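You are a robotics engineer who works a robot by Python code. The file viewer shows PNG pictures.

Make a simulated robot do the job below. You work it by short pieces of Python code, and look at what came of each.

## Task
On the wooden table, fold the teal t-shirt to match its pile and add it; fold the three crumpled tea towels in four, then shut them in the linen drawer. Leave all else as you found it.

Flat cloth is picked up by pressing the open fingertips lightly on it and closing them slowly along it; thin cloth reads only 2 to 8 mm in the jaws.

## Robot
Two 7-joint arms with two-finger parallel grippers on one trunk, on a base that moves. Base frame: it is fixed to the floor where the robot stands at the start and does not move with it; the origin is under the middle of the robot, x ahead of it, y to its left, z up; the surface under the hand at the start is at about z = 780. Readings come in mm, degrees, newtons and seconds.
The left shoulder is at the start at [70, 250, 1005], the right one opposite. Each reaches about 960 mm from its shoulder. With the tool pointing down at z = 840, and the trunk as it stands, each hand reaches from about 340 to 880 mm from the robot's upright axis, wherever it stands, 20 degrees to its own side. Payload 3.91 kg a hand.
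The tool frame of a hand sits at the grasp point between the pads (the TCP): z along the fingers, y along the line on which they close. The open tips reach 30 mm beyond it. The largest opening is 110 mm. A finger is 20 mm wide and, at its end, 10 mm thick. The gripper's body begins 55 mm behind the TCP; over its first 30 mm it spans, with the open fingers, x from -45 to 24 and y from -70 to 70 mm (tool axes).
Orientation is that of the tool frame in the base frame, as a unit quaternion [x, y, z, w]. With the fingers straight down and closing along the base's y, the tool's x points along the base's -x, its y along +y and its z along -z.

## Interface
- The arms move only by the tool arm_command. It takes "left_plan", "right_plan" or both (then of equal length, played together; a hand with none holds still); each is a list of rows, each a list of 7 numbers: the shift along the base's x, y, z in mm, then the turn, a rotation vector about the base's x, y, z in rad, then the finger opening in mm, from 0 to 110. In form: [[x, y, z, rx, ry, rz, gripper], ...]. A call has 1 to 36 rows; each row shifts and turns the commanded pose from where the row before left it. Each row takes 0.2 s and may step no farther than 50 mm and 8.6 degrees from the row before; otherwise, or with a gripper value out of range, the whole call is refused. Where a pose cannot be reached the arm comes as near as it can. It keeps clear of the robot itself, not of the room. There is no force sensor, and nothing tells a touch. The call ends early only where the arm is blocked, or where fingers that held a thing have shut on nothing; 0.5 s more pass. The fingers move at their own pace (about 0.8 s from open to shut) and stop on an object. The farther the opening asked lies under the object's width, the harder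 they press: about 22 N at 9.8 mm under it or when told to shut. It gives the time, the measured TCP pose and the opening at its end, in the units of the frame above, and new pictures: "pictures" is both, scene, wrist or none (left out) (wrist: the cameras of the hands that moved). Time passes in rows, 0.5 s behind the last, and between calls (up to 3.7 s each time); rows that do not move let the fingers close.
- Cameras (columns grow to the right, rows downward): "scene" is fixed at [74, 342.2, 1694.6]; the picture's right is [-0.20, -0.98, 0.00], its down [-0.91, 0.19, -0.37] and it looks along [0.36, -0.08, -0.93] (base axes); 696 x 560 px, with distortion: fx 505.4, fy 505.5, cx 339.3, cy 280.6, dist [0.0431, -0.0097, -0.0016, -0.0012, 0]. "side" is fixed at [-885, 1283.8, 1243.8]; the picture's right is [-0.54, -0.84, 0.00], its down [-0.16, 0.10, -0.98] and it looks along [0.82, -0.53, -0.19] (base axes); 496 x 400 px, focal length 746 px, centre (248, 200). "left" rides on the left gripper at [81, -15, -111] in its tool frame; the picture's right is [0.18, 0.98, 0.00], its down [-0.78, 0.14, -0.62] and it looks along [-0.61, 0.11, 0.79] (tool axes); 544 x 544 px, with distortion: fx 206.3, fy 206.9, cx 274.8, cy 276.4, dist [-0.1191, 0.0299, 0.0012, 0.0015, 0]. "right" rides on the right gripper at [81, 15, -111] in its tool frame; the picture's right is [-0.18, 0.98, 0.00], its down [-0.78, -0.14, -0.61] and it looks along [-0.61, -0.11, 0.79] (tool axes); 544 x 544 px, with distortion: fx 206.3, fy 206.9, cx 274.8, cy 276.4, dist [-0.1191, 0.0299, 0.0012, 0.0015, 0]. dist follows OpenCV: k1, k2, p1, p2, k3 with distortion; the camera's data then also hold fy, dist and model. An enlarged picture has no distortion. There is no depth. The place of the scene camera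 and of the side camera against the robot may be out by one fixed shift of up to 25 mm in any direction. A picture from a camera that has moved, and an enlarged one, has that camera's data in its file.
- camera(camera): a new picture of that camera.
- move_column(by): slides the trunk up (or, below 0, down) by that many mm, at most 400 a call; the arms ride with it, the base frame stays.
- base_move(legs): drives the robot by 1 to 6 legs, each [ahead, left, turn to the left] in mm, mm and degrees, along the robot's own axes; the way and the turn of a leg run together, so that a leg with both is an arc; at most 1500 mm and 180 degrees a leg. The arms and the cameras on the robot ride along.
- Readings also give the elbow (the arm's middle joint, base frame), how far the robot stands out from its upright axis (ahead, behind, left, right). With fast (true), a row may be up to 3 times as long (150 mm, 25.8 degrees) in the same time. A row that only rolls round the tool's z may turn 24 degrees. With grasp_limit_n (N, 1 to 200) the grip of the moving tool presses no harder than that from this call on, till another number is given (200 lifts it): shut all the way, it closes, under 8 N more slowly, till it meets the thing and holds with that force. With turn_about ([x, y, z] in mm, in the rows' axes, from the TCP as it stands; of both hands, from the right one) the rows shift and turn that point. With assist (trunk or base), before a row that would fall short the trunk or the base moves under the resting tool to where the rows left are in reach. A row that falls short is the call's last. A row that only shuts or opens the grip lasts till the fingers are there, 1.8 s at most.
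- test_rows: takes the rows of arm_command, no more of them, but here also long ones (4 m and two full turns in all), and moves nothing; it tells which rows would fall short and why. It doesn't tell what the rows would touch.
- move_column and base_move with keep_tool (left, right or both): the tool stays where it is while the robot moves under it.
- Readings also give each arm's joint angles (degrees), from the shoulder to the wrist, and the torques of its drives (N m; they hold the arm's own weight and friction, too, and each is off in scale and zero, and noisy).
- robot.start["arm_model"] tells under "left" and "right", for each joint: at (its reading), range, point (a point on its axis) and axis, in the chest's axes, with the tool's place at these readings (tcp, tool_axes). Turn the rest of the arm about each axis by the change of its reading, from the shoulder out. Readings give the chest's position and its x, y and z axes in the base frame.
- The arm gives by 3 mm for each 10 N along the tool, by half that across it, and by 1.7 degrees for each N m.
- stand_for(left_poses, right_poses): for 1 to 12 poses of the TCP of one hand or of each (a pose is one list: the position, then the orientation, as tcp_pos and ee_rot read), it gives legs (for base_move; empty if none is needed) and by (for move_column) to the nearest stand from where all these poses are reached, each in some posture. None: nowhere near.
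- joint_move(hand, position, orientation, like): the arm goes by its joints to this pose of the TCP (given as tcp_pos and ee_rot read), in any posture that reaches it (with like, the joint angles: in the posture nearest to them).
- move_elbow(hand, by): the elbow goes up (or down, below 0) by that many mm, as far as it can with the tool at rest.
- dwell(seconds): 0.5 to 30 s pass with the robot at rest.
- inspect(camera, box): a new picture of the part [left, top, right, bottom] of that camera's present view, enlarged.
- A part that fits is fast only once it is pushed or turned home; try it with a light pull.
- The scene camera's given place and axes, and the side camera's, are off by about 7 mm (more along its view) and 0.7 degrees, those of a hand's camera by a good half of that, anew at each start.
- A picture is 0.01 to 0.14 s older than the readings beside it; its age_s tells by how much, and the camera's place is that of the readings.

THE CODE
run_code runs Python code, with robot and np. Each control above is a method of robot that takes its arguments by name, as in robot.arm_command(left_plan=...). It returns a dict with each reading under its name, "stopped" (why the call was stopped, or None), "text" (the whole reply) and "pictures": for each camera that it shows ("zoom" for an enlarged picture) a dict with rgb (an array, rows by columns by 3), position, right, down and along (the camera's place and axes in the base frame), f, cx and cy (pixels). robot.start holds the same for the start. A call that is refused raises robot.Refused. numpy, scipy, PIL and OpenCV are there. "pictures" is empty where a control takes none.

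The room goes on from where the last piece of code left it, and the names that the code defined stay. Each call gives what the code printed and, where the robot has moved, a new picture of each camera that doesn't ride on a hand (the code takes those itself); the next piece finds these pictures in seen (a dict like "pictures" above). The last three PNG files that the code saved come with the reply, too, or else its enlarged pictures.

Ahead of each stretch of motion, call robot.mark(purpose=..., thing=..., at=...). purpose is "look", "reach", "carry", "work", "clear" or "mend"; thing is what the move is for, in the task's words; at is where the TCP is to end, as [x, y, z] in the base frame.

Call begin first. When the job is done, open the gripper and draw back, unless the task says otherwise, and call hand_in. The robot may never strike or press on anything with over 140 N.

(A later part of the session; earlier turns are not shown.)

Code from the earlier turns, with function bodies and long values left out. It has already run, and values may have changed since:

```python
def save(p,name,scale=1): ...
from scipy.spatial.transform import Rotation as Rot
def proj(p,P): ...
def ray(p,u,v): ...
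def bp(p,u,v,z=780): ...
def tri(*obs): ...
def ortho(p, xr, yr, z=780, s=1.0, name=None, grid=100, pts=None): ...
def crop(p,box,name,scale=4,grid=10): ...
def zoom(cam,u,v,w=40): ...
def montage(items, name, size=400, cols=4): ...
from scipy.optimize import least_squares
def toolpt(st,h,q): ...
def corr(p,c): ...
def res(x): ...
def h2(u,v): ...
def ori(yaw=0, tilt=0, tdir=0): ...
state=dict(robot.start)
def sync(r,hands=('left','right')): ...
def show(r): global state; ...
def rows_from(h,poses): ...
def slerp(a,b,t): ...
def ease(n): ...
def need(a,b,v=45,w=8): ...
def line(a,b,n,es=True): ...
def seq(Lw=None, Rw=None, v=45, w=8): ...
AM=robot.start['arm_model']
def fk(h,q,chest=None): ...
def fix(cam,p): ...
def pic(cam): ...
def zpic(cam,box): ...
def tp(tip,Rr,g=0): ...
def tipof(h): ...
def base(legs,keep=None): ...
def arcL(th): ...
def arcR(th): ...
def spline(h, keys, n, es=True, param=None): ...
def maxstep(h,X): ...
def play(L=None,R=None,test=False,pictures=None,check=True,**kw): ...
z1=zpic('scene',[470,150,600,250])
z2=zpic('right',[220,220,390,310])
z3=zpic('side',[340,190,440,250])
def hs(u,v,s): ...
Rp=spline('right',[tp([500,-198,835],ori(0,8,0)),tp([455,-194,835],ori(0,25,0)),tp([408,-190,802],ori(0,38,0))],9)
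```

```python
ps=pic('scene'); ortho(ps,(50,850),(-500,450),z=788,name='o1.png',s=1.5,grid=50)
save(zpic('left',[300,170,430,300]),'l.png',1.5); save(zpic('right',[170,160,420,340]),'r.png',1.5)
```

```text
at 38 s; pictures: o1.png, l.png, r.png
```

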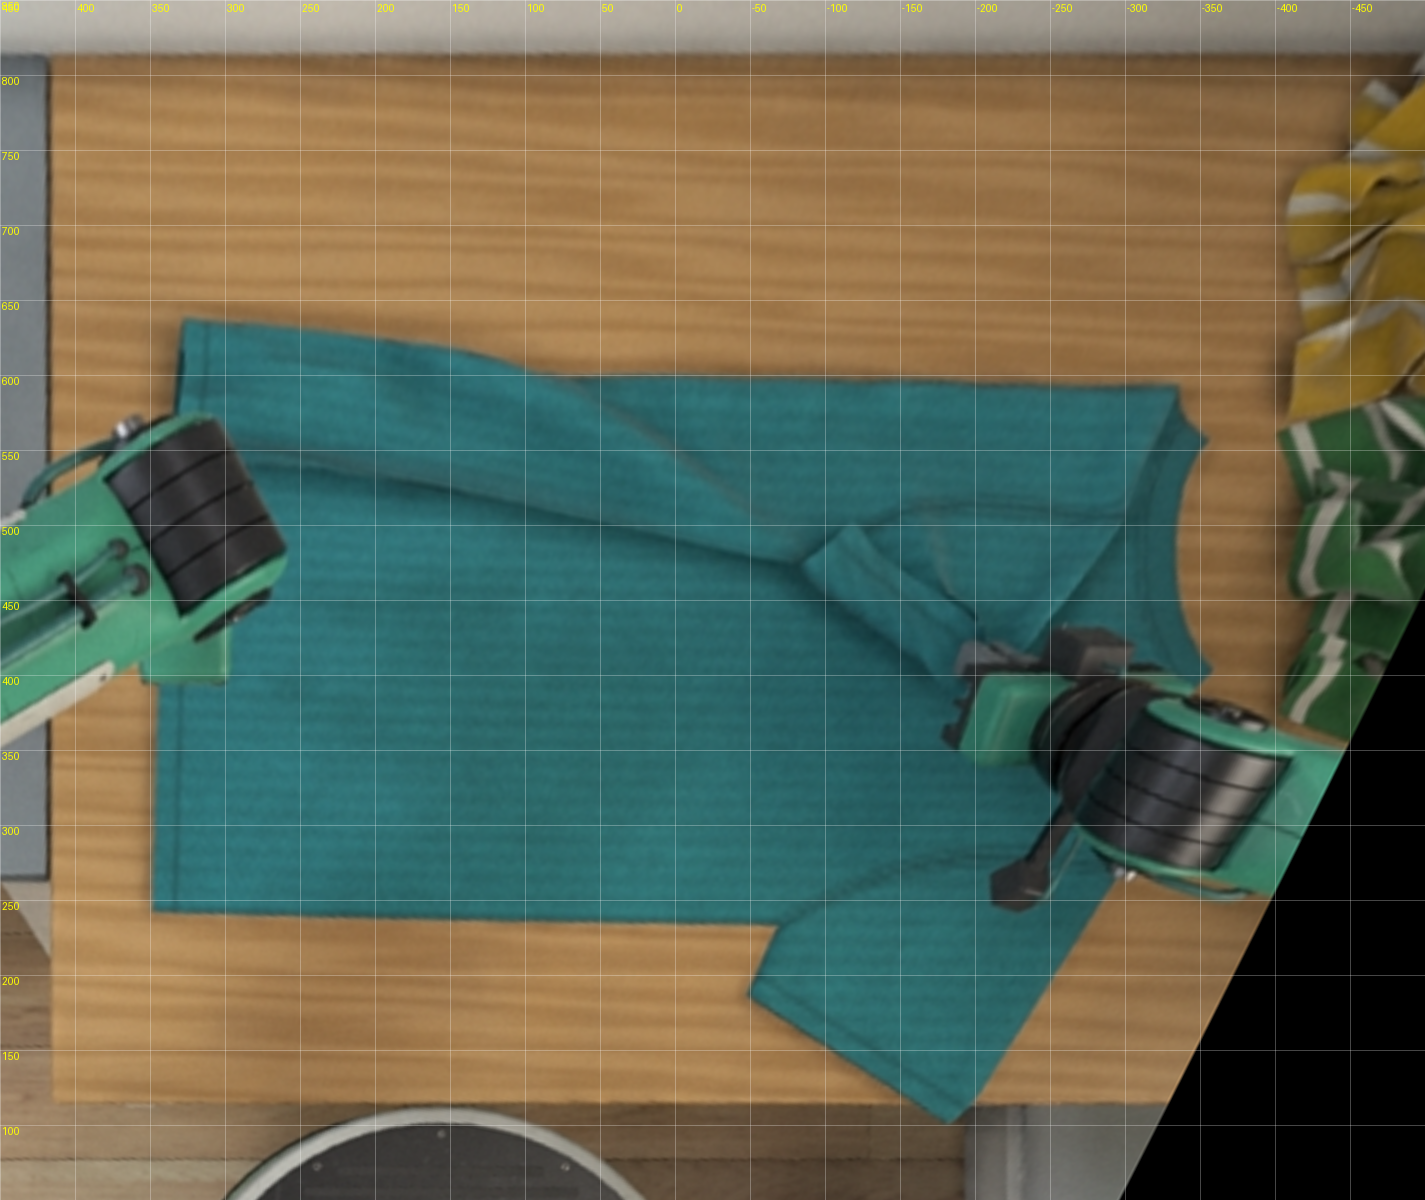

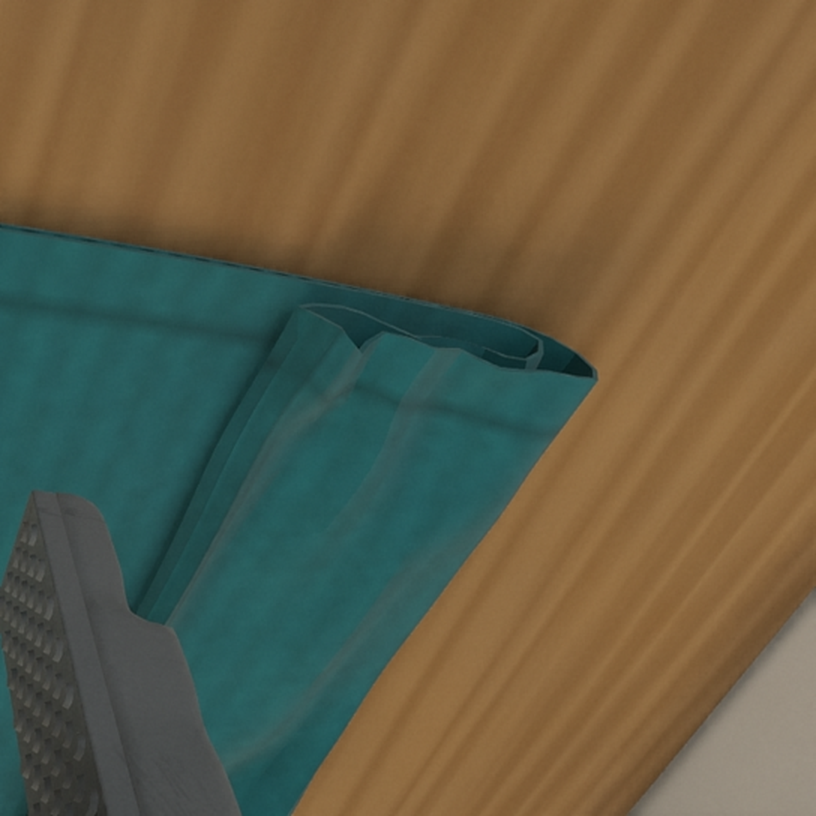

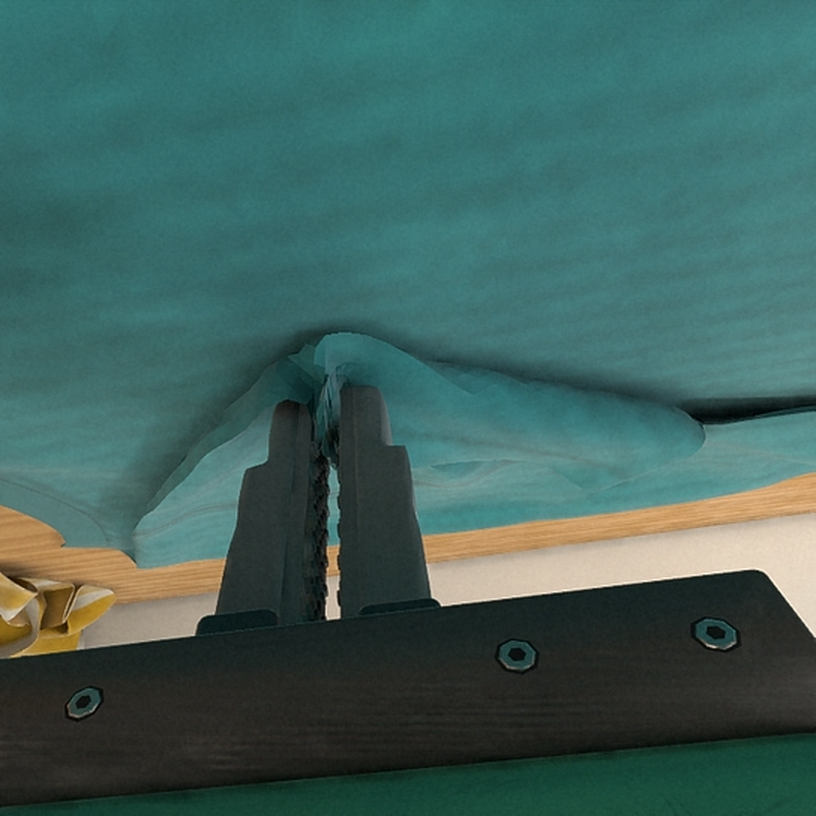

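```python
zl=zpic('left',[300,170,430,300]); zd=zpic('side',[220,215,290,260]); save(zd,'z1.png',2)
for zz in(788,792,796): print(zz,bp(zl,*hs(300,306,1.5),zz),bp(zl,*hs(597,375,1.5),zz),bp(zl,*hs(170,600,1.5),zz))
for t in (0,8,15):
    Lp=spline('left',[tp([540,318,835],ori(-90,t,0),44),tp([553,318,786],ori(-90,t,0),44)],9); play(Lp,None,test=True)
```

```text
788 [540.987 336.513 788.   ] [639.353 324.805 788.   ] [538.852 255.355 788.   ]
792 [537.643 337.94  792.   ] [634.184 326.449 792.   ] [535.548 258.288 792.   ]
796 [534.3   339.366 796.   ] [629.016 328.093 796.   ] [532.244 261.22  796.   ]
left hand would fall short: row 8, 9 (row 8: joint 1, 2 at its end (1 is at the shoulder); short by 27.0 mm and 0.0 degrees; another posture of the arm reaches the last pose; with assist the robot looks for a place from which the rows are in reach)
every row is in reach
every row is in reach
at 38 s; pictures: scene, side, z1.png
```

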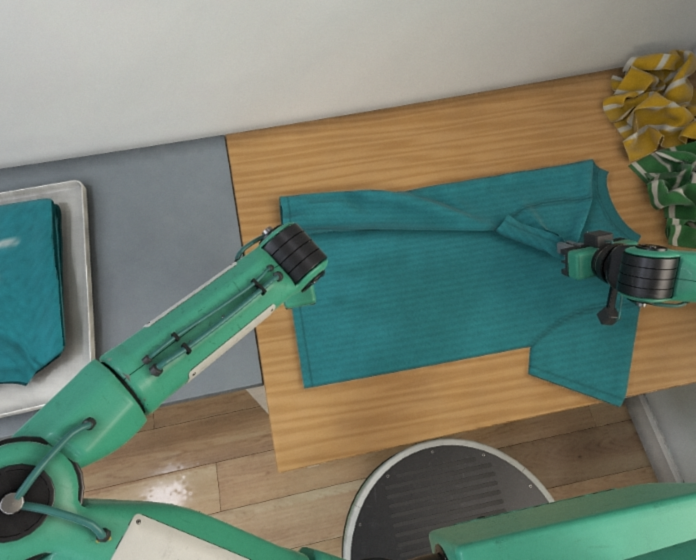

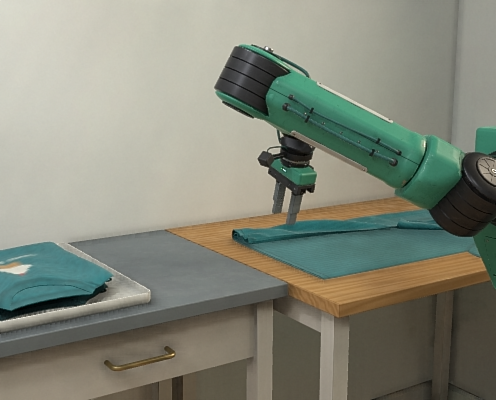

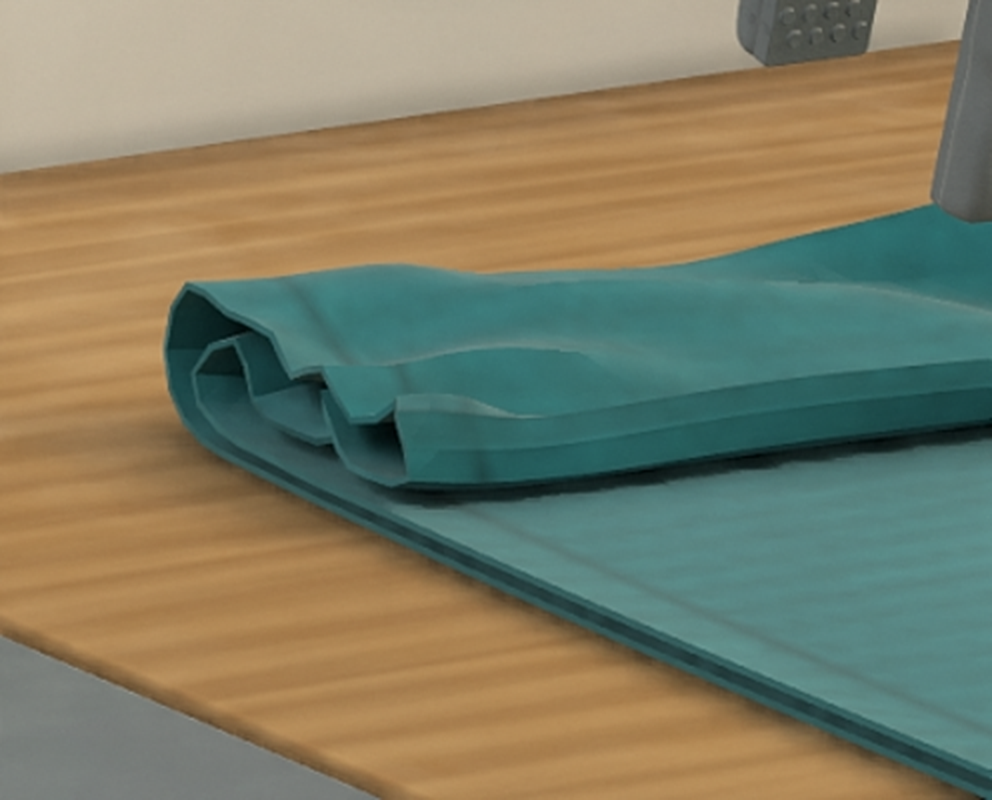

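```python
robot.mark(purpose='mend',thing='teal t-shirt: take the far flap by its hem corner to lay it again',at=[535,321,820])
o=ori(-90,20,0)
def lowfix(g,x0=531,z0=786.5,y=321): return tp([x0+g/2*np.cos(np.radians(20)),y,z0+3.4+g/2*np.sin(np.radians(20))],o,g)
Lp=spline('left',[tp([525,321,830],o,34),lowfix(34)],8)
Lp+=[lowfix(g) for g in(26,18,12,0,0)]
r=play(Lp,None)
save(zpic('left',[200,170,350,320]),'l.png',1.5); save(zpic('side',[220,205,290,260]),'z1.png',2)
```

```text
t 41.2 stopped None base [-154.5, 59.5, -0.2] chest z 1003.8
  left [520.7, 320.5, 818.8] err [-0.  -0.5  0.7] 0.4 w 1.9 elb [204.9, 552.1, 1150.0] q [-60.4, 140.7, 46.7, 98.6, 93.0, -52.4, -34.7] tq [24.94, 3.85, 10.24, -2.56]
  right [389.9, -190.4, 826.0] err [ 0.4 -0.4  0.4] 0.4 w 4.8 elb [128.1, -529.0, 1028.9] q [98.1, 60.8, -104.2, 131.7, -129.4, 71.5, -100.7] tq [16.64, -1.27, 9.09, 0.07]
at 41 s; pictures: scene, side, l.png, z1.png
```

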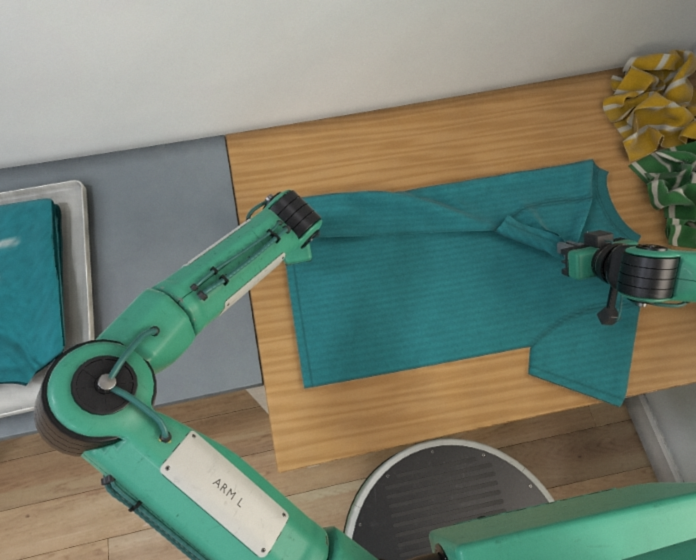

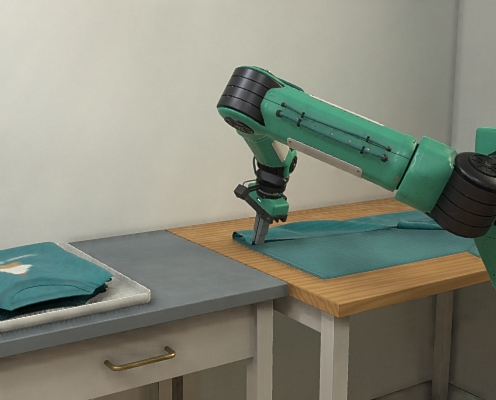

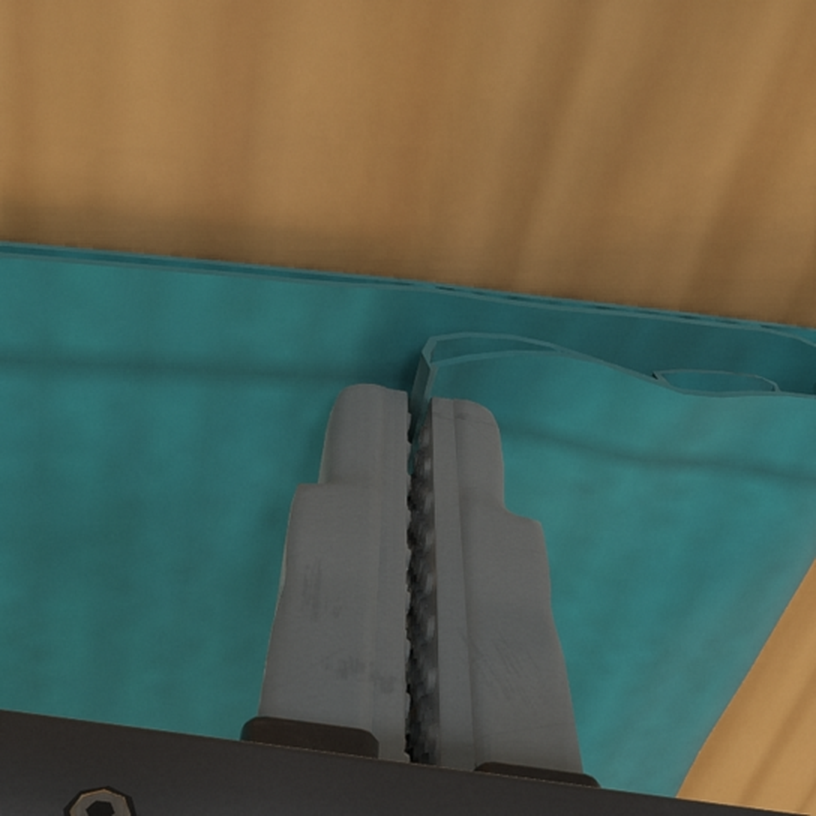

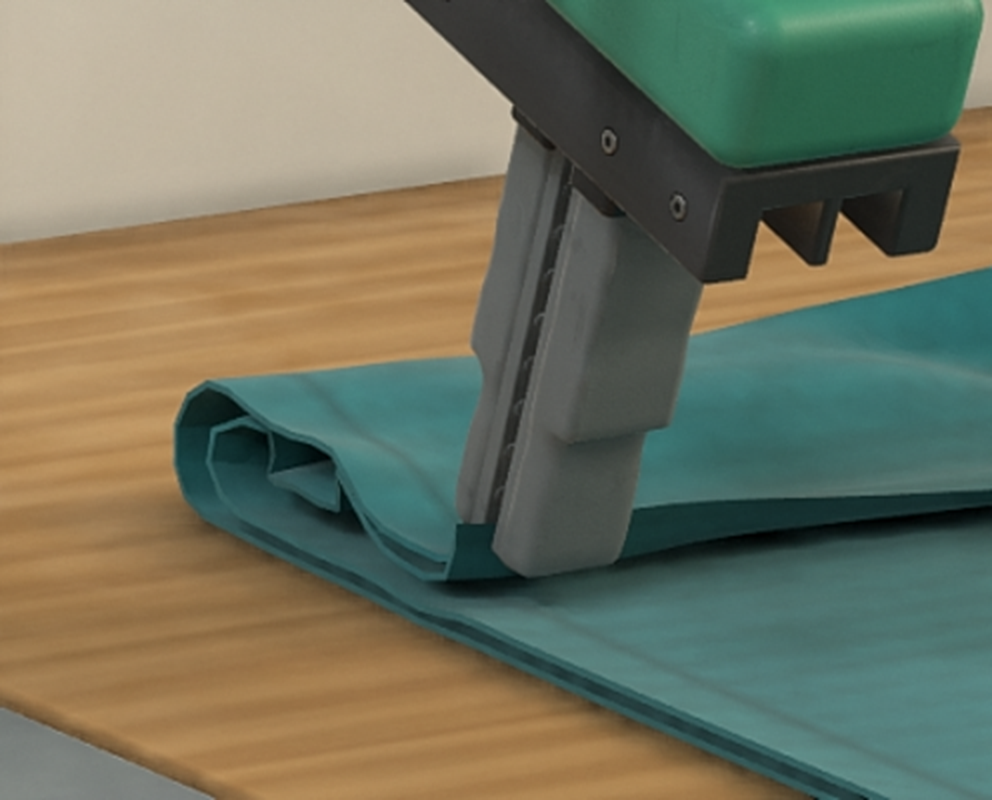

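```python
Lp=spline('left',[tp([560,326,850],ori(-90,26,0)),tp([628,331,880],ori(-90,33,0))],11,param=[0,1,2])
Rp=spline('right',[tp([500,-192,950],ori(0,40,0)),tp([690,-195,1006],ori(0,42,0))],11,param=[0,1,2])
print(maxstep('right',Rp))
robot.mark(purpose='mend',thing='teal t-shirt: lift the far flap to lay it again',at=Rp[-1][0].tolist())
r=play(Lp,Rp)
ps=pic('scene'); ortho(ps,(50,900),(-500,450),z=785,name='o1.png',s=1.2,grid=50)
save(pic('left'),'l.png',1.5); save(pic('right'),'r.png',1.5)
```

```text
(np.float64(45.1), np.float64(0.4))
t 44.0 stopped None base [-154.5, 59.5, -0.2] chest z 1003.7
  left [612.4, 330.1, 904.9] err [ 0.7 -0.9 -0.3] 0.2 w 1.9 elb [210.9, 534.9, 1165.1] q [-58.8, 143.6, 50.3, 86.7, 90.6, -49.3, -39.0] tq [27.38, 3.3, 9.74, -3.55]
  right [670.8, -195.2, 1028.2] err [ 0.9 -0.2 -0.1] 0.5 w 4.8 elb [239.8, -405.1, 1105.1] q [107.5, 35.3, -94.0, 73.3, -105.1, 66.9, -137.9] tq [27.33, -1.58, 9.52, -2.15]
at 45 s; pictures: scene, side, o1.png, l.png, r.png
```

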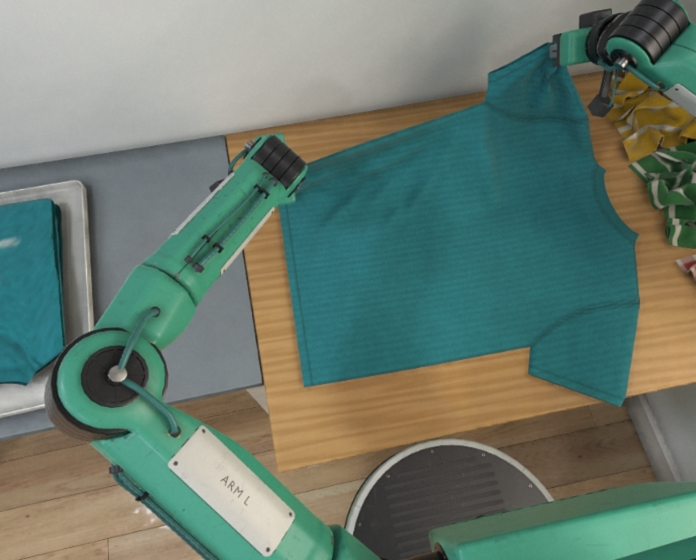

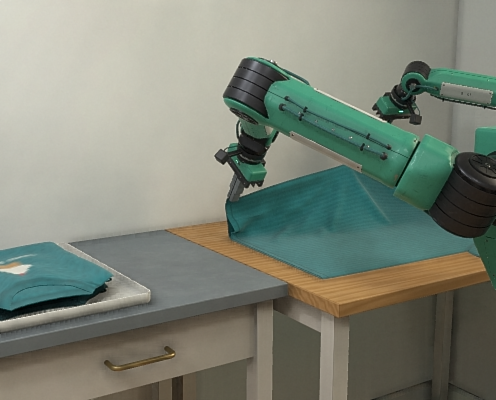

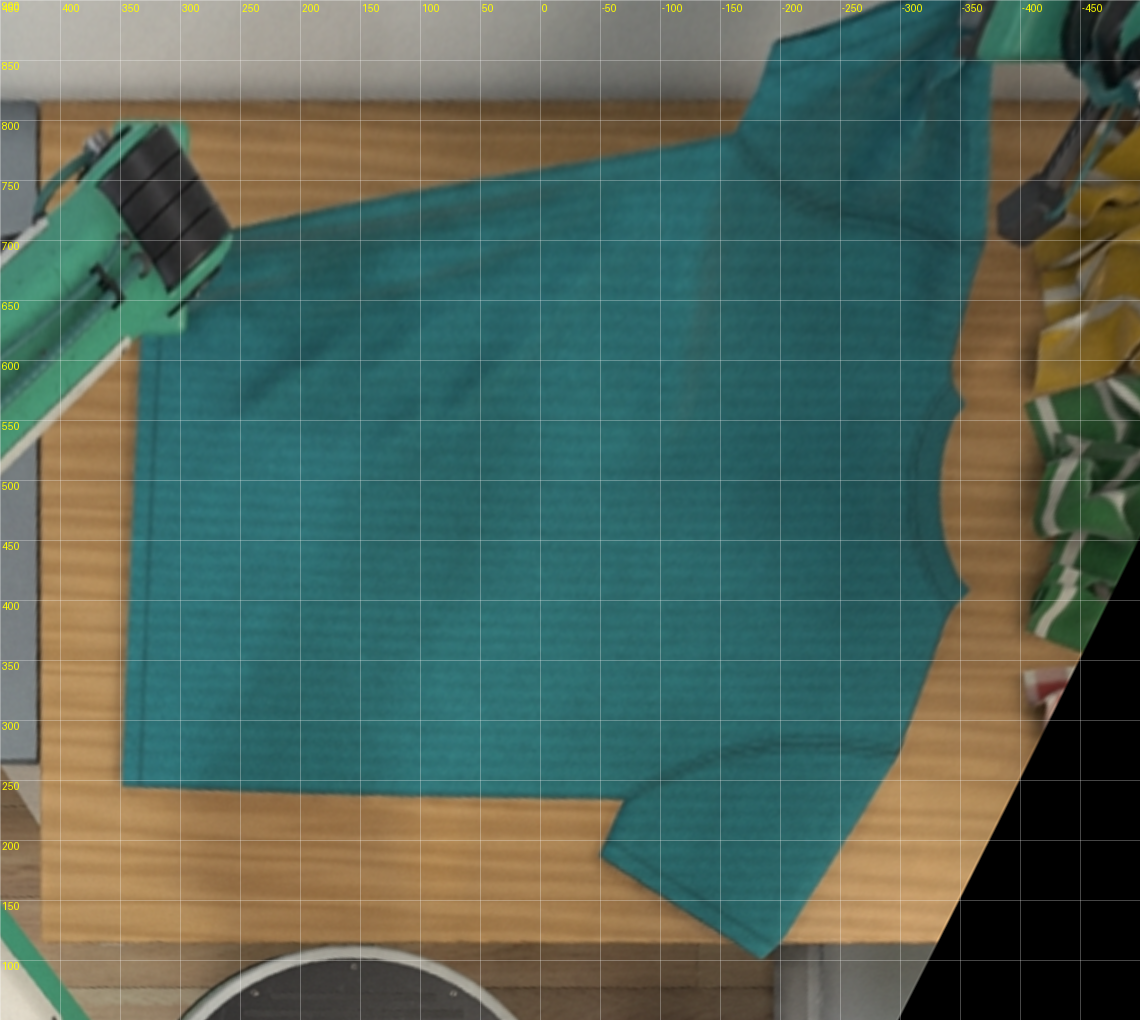

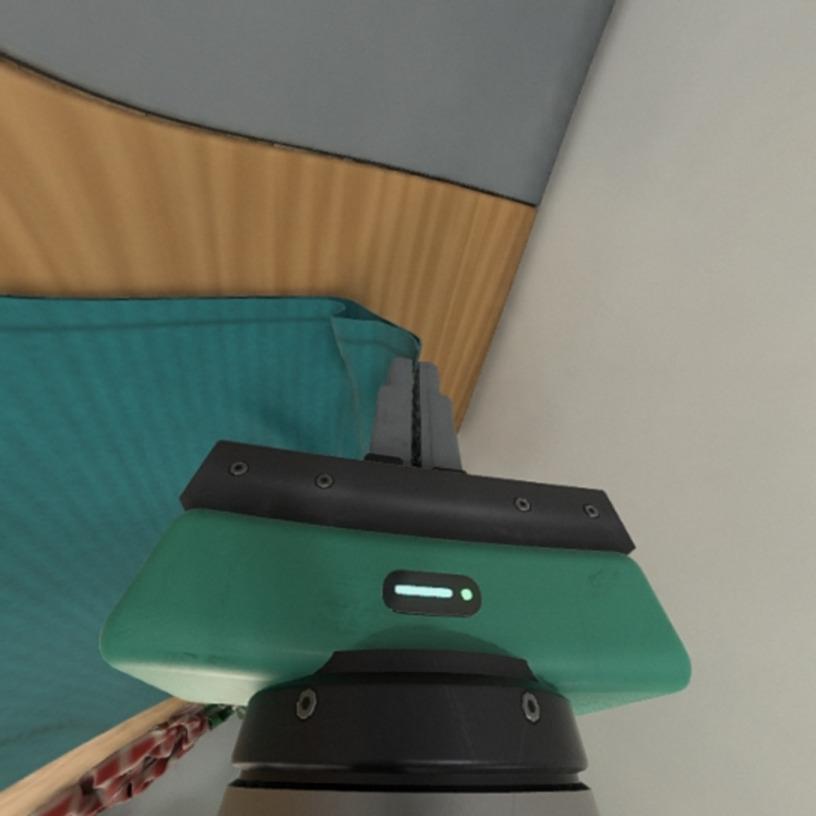

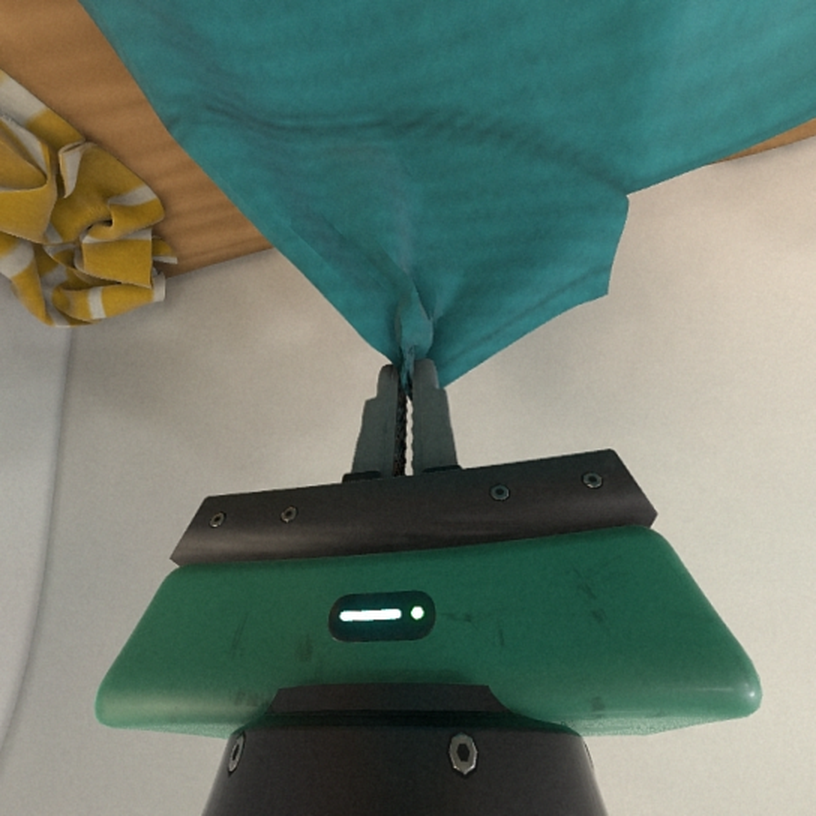

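```python
par=[0,0.8,1.8,3]
Lp=spline('left',[tp([642,333,852],ori(-90,36,0)),tp([600,333,842],ori(-90,38,0)),tp([538,333,800],ori(-90,40,0))],15,param=par)
Rp=spline('right',[tp([695,-188,950],ori(0,46,0)),tp([605,-187,935],ori(0,56,0)),tp([480,-186,842],ori(0,66,0))],15,param=par)
robot.mark(purpose='work',thing='teal t-shirt: fold the far side in',at=Rp[-1][0].tolist())
r=play(Lp,Rp)
ps=pic('scene'); ortho(ps,(50,850),(-500,450),z=790,name='o1.png',s=1.5,grid=50)
save(pic('left'),'l.png',1.5); save(pic('right'),'r.png',1.5)
```

```text
Traceback (most recent call last):
  File "code30", line 6, in <module>
    r=play(Lp,Rp)
  File "code19", line 13, in play
    if 'every row is in reach' not in r['text']: raise RuntimeError(r['text'])
                                                 ^^^^^^^^^^^^^^^^^^^^^^^^^^^^^
RuntimeError: right hand would fall short: row 15 (row 15: joint 5 at its end (1 is at the shoulder); short by 9.0 mm and 1.0 degrees; another posture of the arm reaches the last pose; with assist the robot looks for a place from which the rows are in reach)
at 45 s; pictures: scene, side
```

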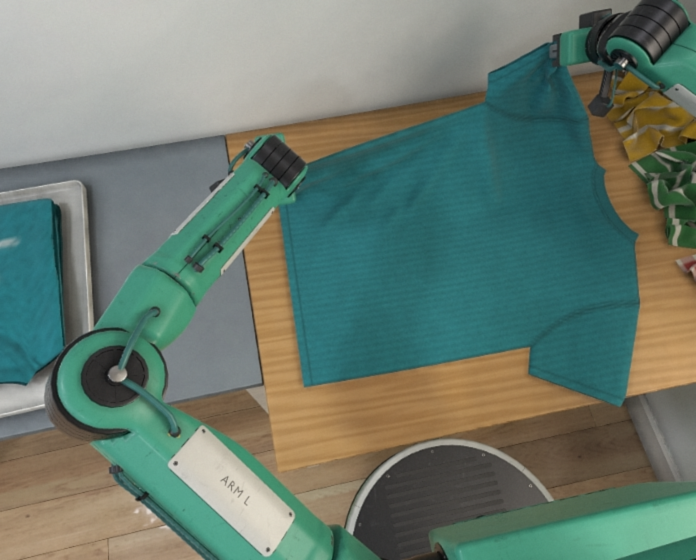

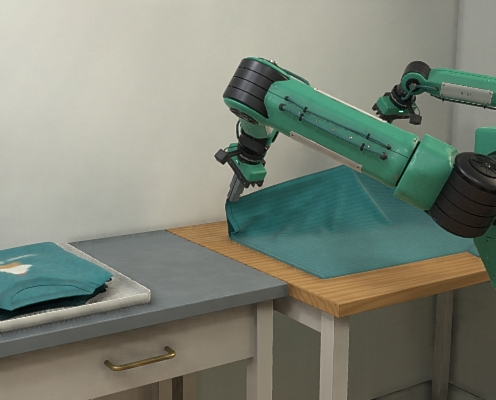

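```python
Rp=spline('right',[tp([695,-188,950],ori(0,45,0)),tp([605,-187,935],ori(0,52,0)),tp([478,-186,835],ori(0,58,0))],15,param=par)
robot.mark(purpose='work',thing='teal t-shirt: fold the far side in',at=Rp[-1][0].tolist())
r=play(Lp,Rp)
ps=pic('scene'); ortho(ps,(50,850),(-500,450),z=790,name='o1.png',s=1.5,grid=50)
save(pic('left'),'l.png',1.5); save(pic('right'),'r.png',1.5)
```

```text
t 48.2 stopped None base [-154.5, 59.5, -0.2] chest z 1006.5
  left [518.9, 333.0, 822.6] err [ 0.2  0.  -0.4] 0.4 w 1.9 elb [181.1, 582.8, 1143.2] q [-59.5, 135.0, 43.6, 109.9, 57.5, -45.0, -8.1] tq [23.18, 5.07, 9.88, -1.88]
  right [453.6, -186.0, 850.5] err [ 1.   0.  -0.4] 0.4 w 4.8 elb [143.0, -519.9, 1013.9] q [93.0, 58.4, -103.1, 128.1, -154.8, 68.1, -92.5] tq [18.43, -0.25, 9.66, 1.02]
at 49 s; pictures: scene, side, o1.png, l.png, r.png
```

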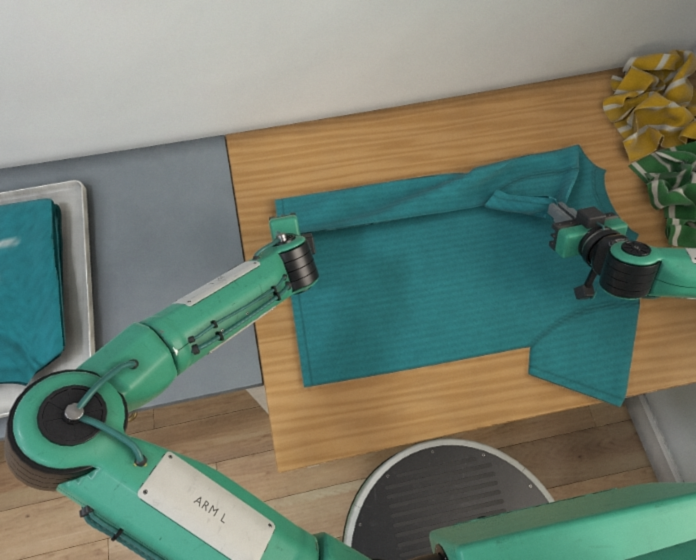

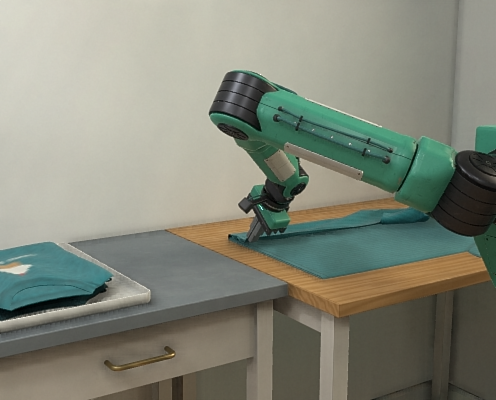

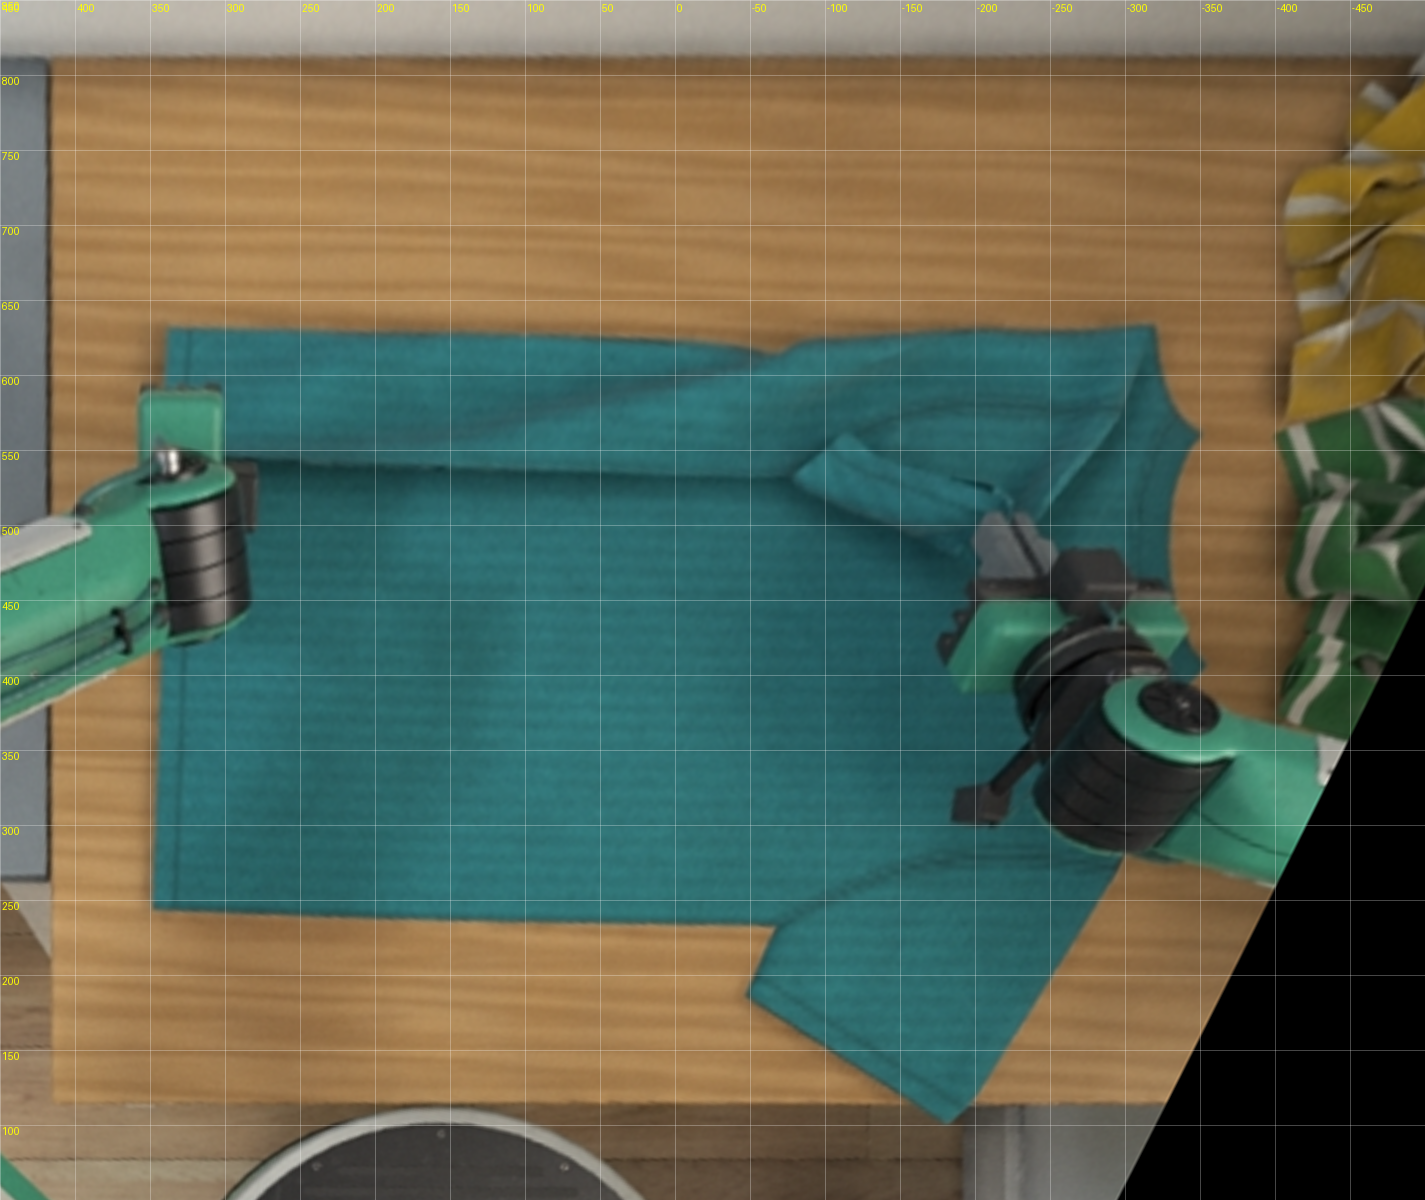

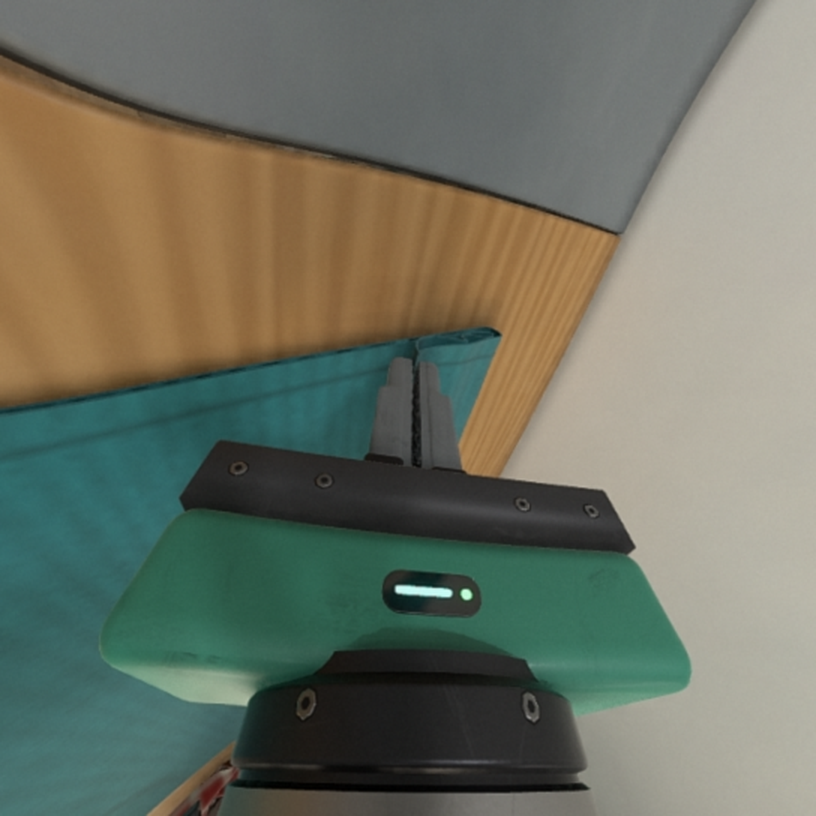

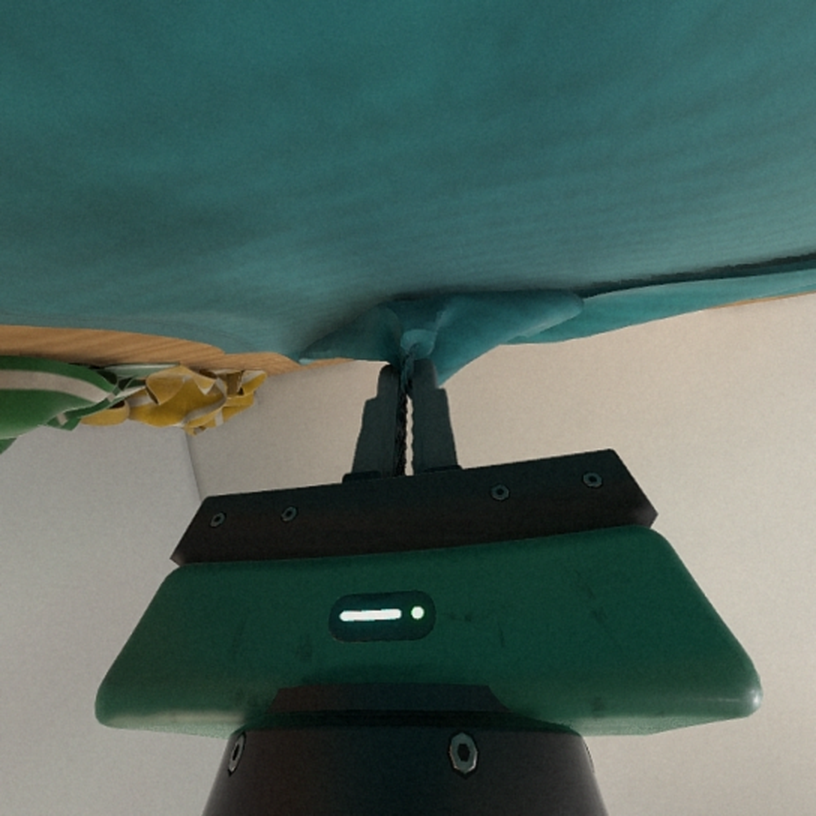

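```python
robot.mark(purpose='clear',thing='teal t-shirt: let go of the far side',at=[370,-190,900])
oL=ori(-90,40,0); oR=ori(0,55,0)
Lp=[tp([536,333,799],oL,0),tp([534,333,798],oL,0),tp([534,333,798],oL,0),tp([534,333,802],oL,14),tp([532,333,806],oL,24),tp([518,333,812],oL,26),tp([495,333,826],ori(-90,36,0),28),tp([465,333,845],ori(-90,29,0),30),tp([435,333,860],ori(-90,22,0),32),tp([415,333,868],ori(-90,15,0),32)]
Rp=[tp([468,-188,828],ori(0,56,0),0),tp([458,-190,818],oR,0),tp([452,-191,812],ori(0,53,0),0),tp([452,-191,812],ori(0,53,0),18),tp([450,-191,812],ori(0,52,0),36),tp([440,-191,822],ori(0,46,0),40),tp([425,-191,836],ori(0,39,0),40),tp([405,-191,850],ori(0,32,0),36),tp([385,-191,862],ori(0,25,0),32),tp([370,-191,870],ori(0,18,0),32)]
r=play(Lp,Rp)
ps=pic('scene'); ortho(ps,(50,850),(-500,450),z=787,name='o1.png',s=1.5,grid=50)
save(zpic('side',[220,190,440,270]),'z1.png',2); save(pic('right'),'r.png',1.5)
```

```text
t 51.0 stopped None base [-154.5, 59.4, -0.2] chest z 1004.2
  left [407.8, 333.1, 897.0] err [0.6 0.1 0. ] 0.3 w 32.4 elb [123.9, 601.1, 1191.0] q [-44.4, 131.4, 44.9, 116.0, 99.8, -63.2, -32.7] tq [19.93, 7.26, 9.91, -3.43]
  right [361.5, -191.3, 898.0] err [ 0.8 -0.3 -0.5] 0.3 w 31.7 elb [131.1, -521.9, 1069.9] q [107.8, 58.8, -97.5, 125.6, -94.6, 83.6, -113.1] tq [16.86, -3.12, 9.71, -1.65]
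at 51 s; pictures: scene, side, o1.png, z1.png, r.png
```

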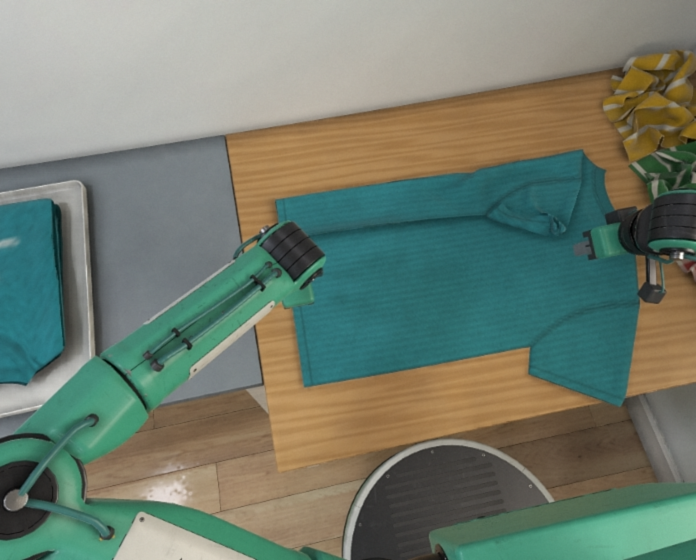

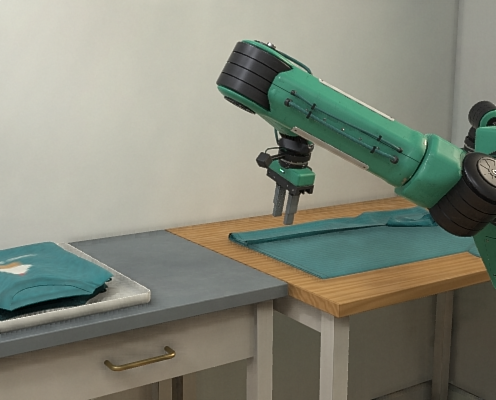

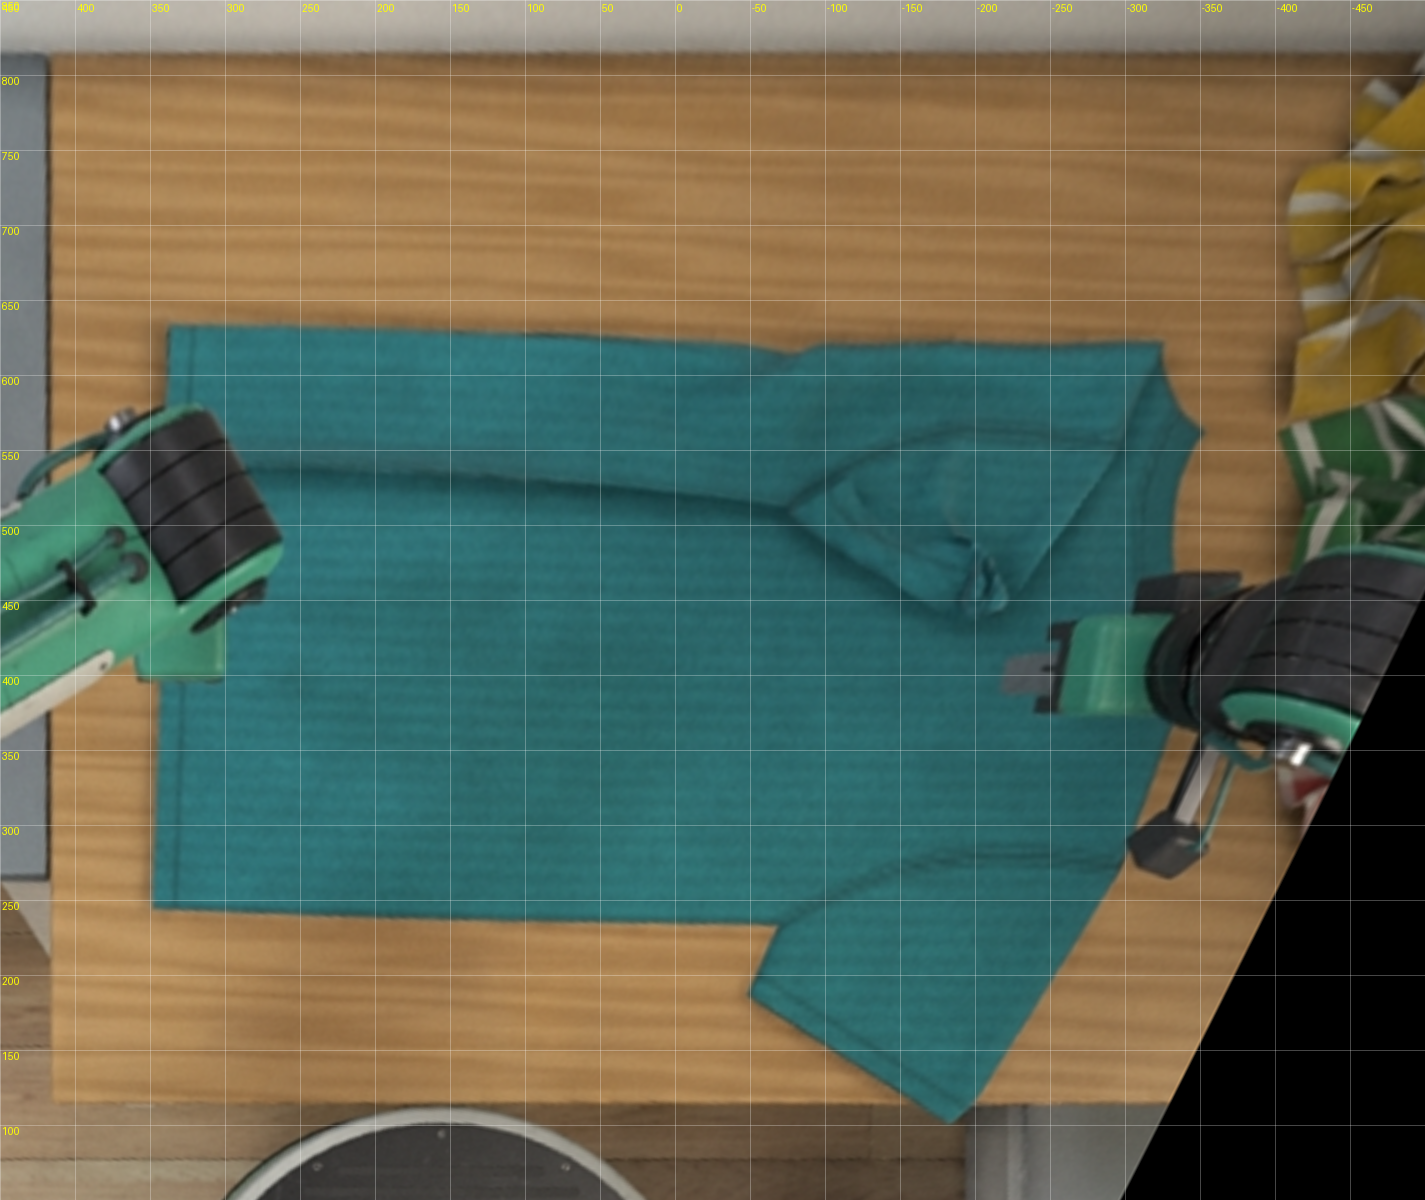

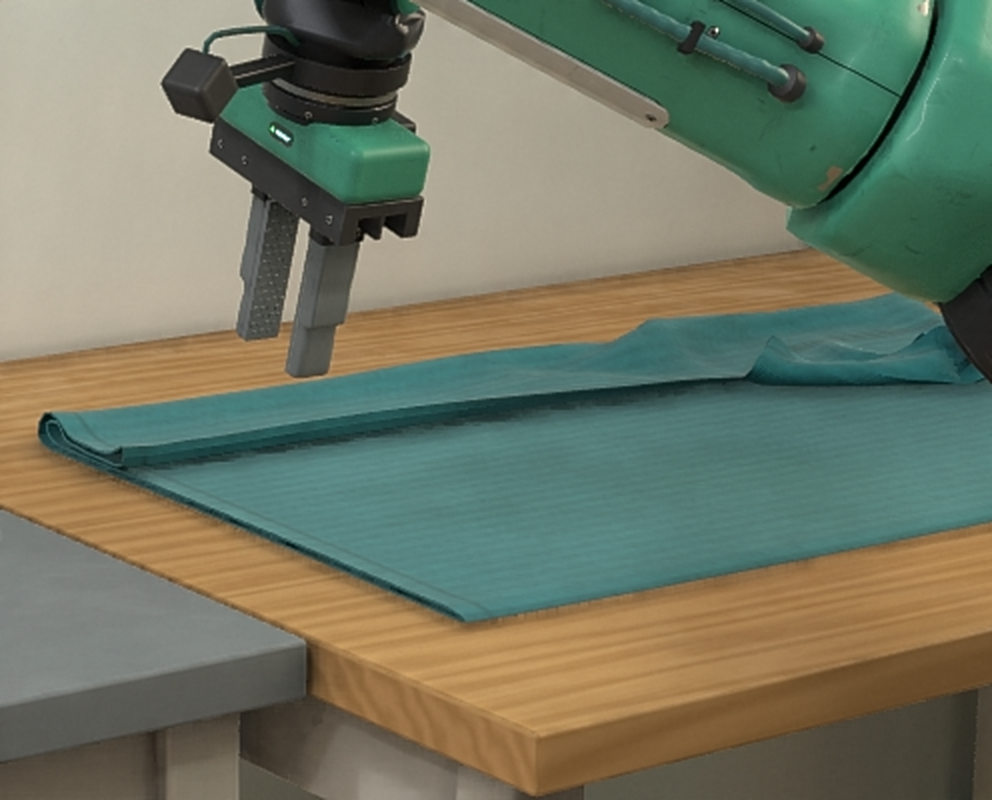

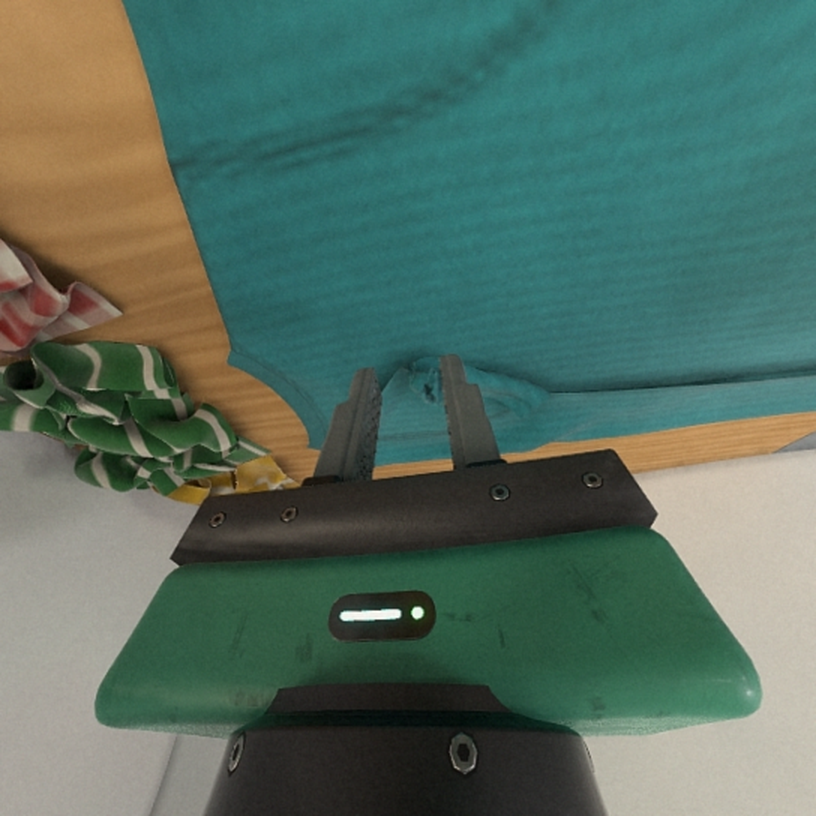

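```python
LIM=np.array(AM['left']['range'])
def chest_at(x,y,hd=0,z=1004.3):
    Rz=Rot.from_euler('z',hd,degrees=True)
    return {'chest axes':Rz.as_matrix().T.tolist(),'chest position':(np.array([x,y,z])+Rz.apply([7,2,0])).tolist()}
def ik(h,pos,Rr,seed,chest=None,ez=None):
    def f(q):
        p,Rq,pts=fk(h,q,chest)
        r=list(p-pos)+list((Rq*Rr.inv()).as_rotvec()*300)
        r+=list((q-seed)*0.002) if ez is None else [0.05*(pts[3][2]-ez)]+list((q-seed)*0.0005)
        return r
    o=least_squares(f,np.clip(seed,LIM[:,0]+1,LIM[:,1]-1),bounds=(LIM[:,0],LIM[:,1]))
    p,Rq,pts=fk(h,o.x,chest)
    return o.x.round(1),round(np.linalg.norm(p-pos),1),pts
ch=chest_at(-215,100)
for pos in([262,330,880],[300,400,900]):
    q,e,pts=ik('left',np.array(pos),ori(-90),np.array([105,55,-100,120,95,-85,-30.]),ch,ez=1080); print(q,e,pts[3].round())
    q0=np.array(state['left_joint angles'])
    print([fk('left',q0+(q-q0)*t,ch)[0].round().tolist() for t in np.linspace(0,1,7)])
print(state['left_joint angles'])
```

```text
[ 107.9   54.1 -100.6  122.1  101.1  -87.8  -23.2] 0.0 [  98.  662. 1080.]
[[343.0, 374.0, 902.0], [304.0, 524.0, 934.0], [255.0, 585.0, 907.0], [245.0, 552.0, 860.0], [259.0, 462.0, 841.0], [266.0, 372.0, 854.0], [262.0, 330.0, 880.0]]
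[ 110.8   59.8 -102.5  114.3  101.9  -90.9  -36.5] 0.0 [  64.  686. 1080.]
[[343.0, 374.0, 902.0], [309.0, 532.0, 942.0], [260.0, 608.0, 922.0], [247.0, 594.0, 874.0], [268.0, 522.0, 850.0], [290.0, 441.0, 862.0], [300.0, 400.0, 900.0]]
[-44.4, 131.4, 44.9, 116.0, 99.8, -63.2, -32.7]
at 51 s; pictures: none, as the robot has not moved
```

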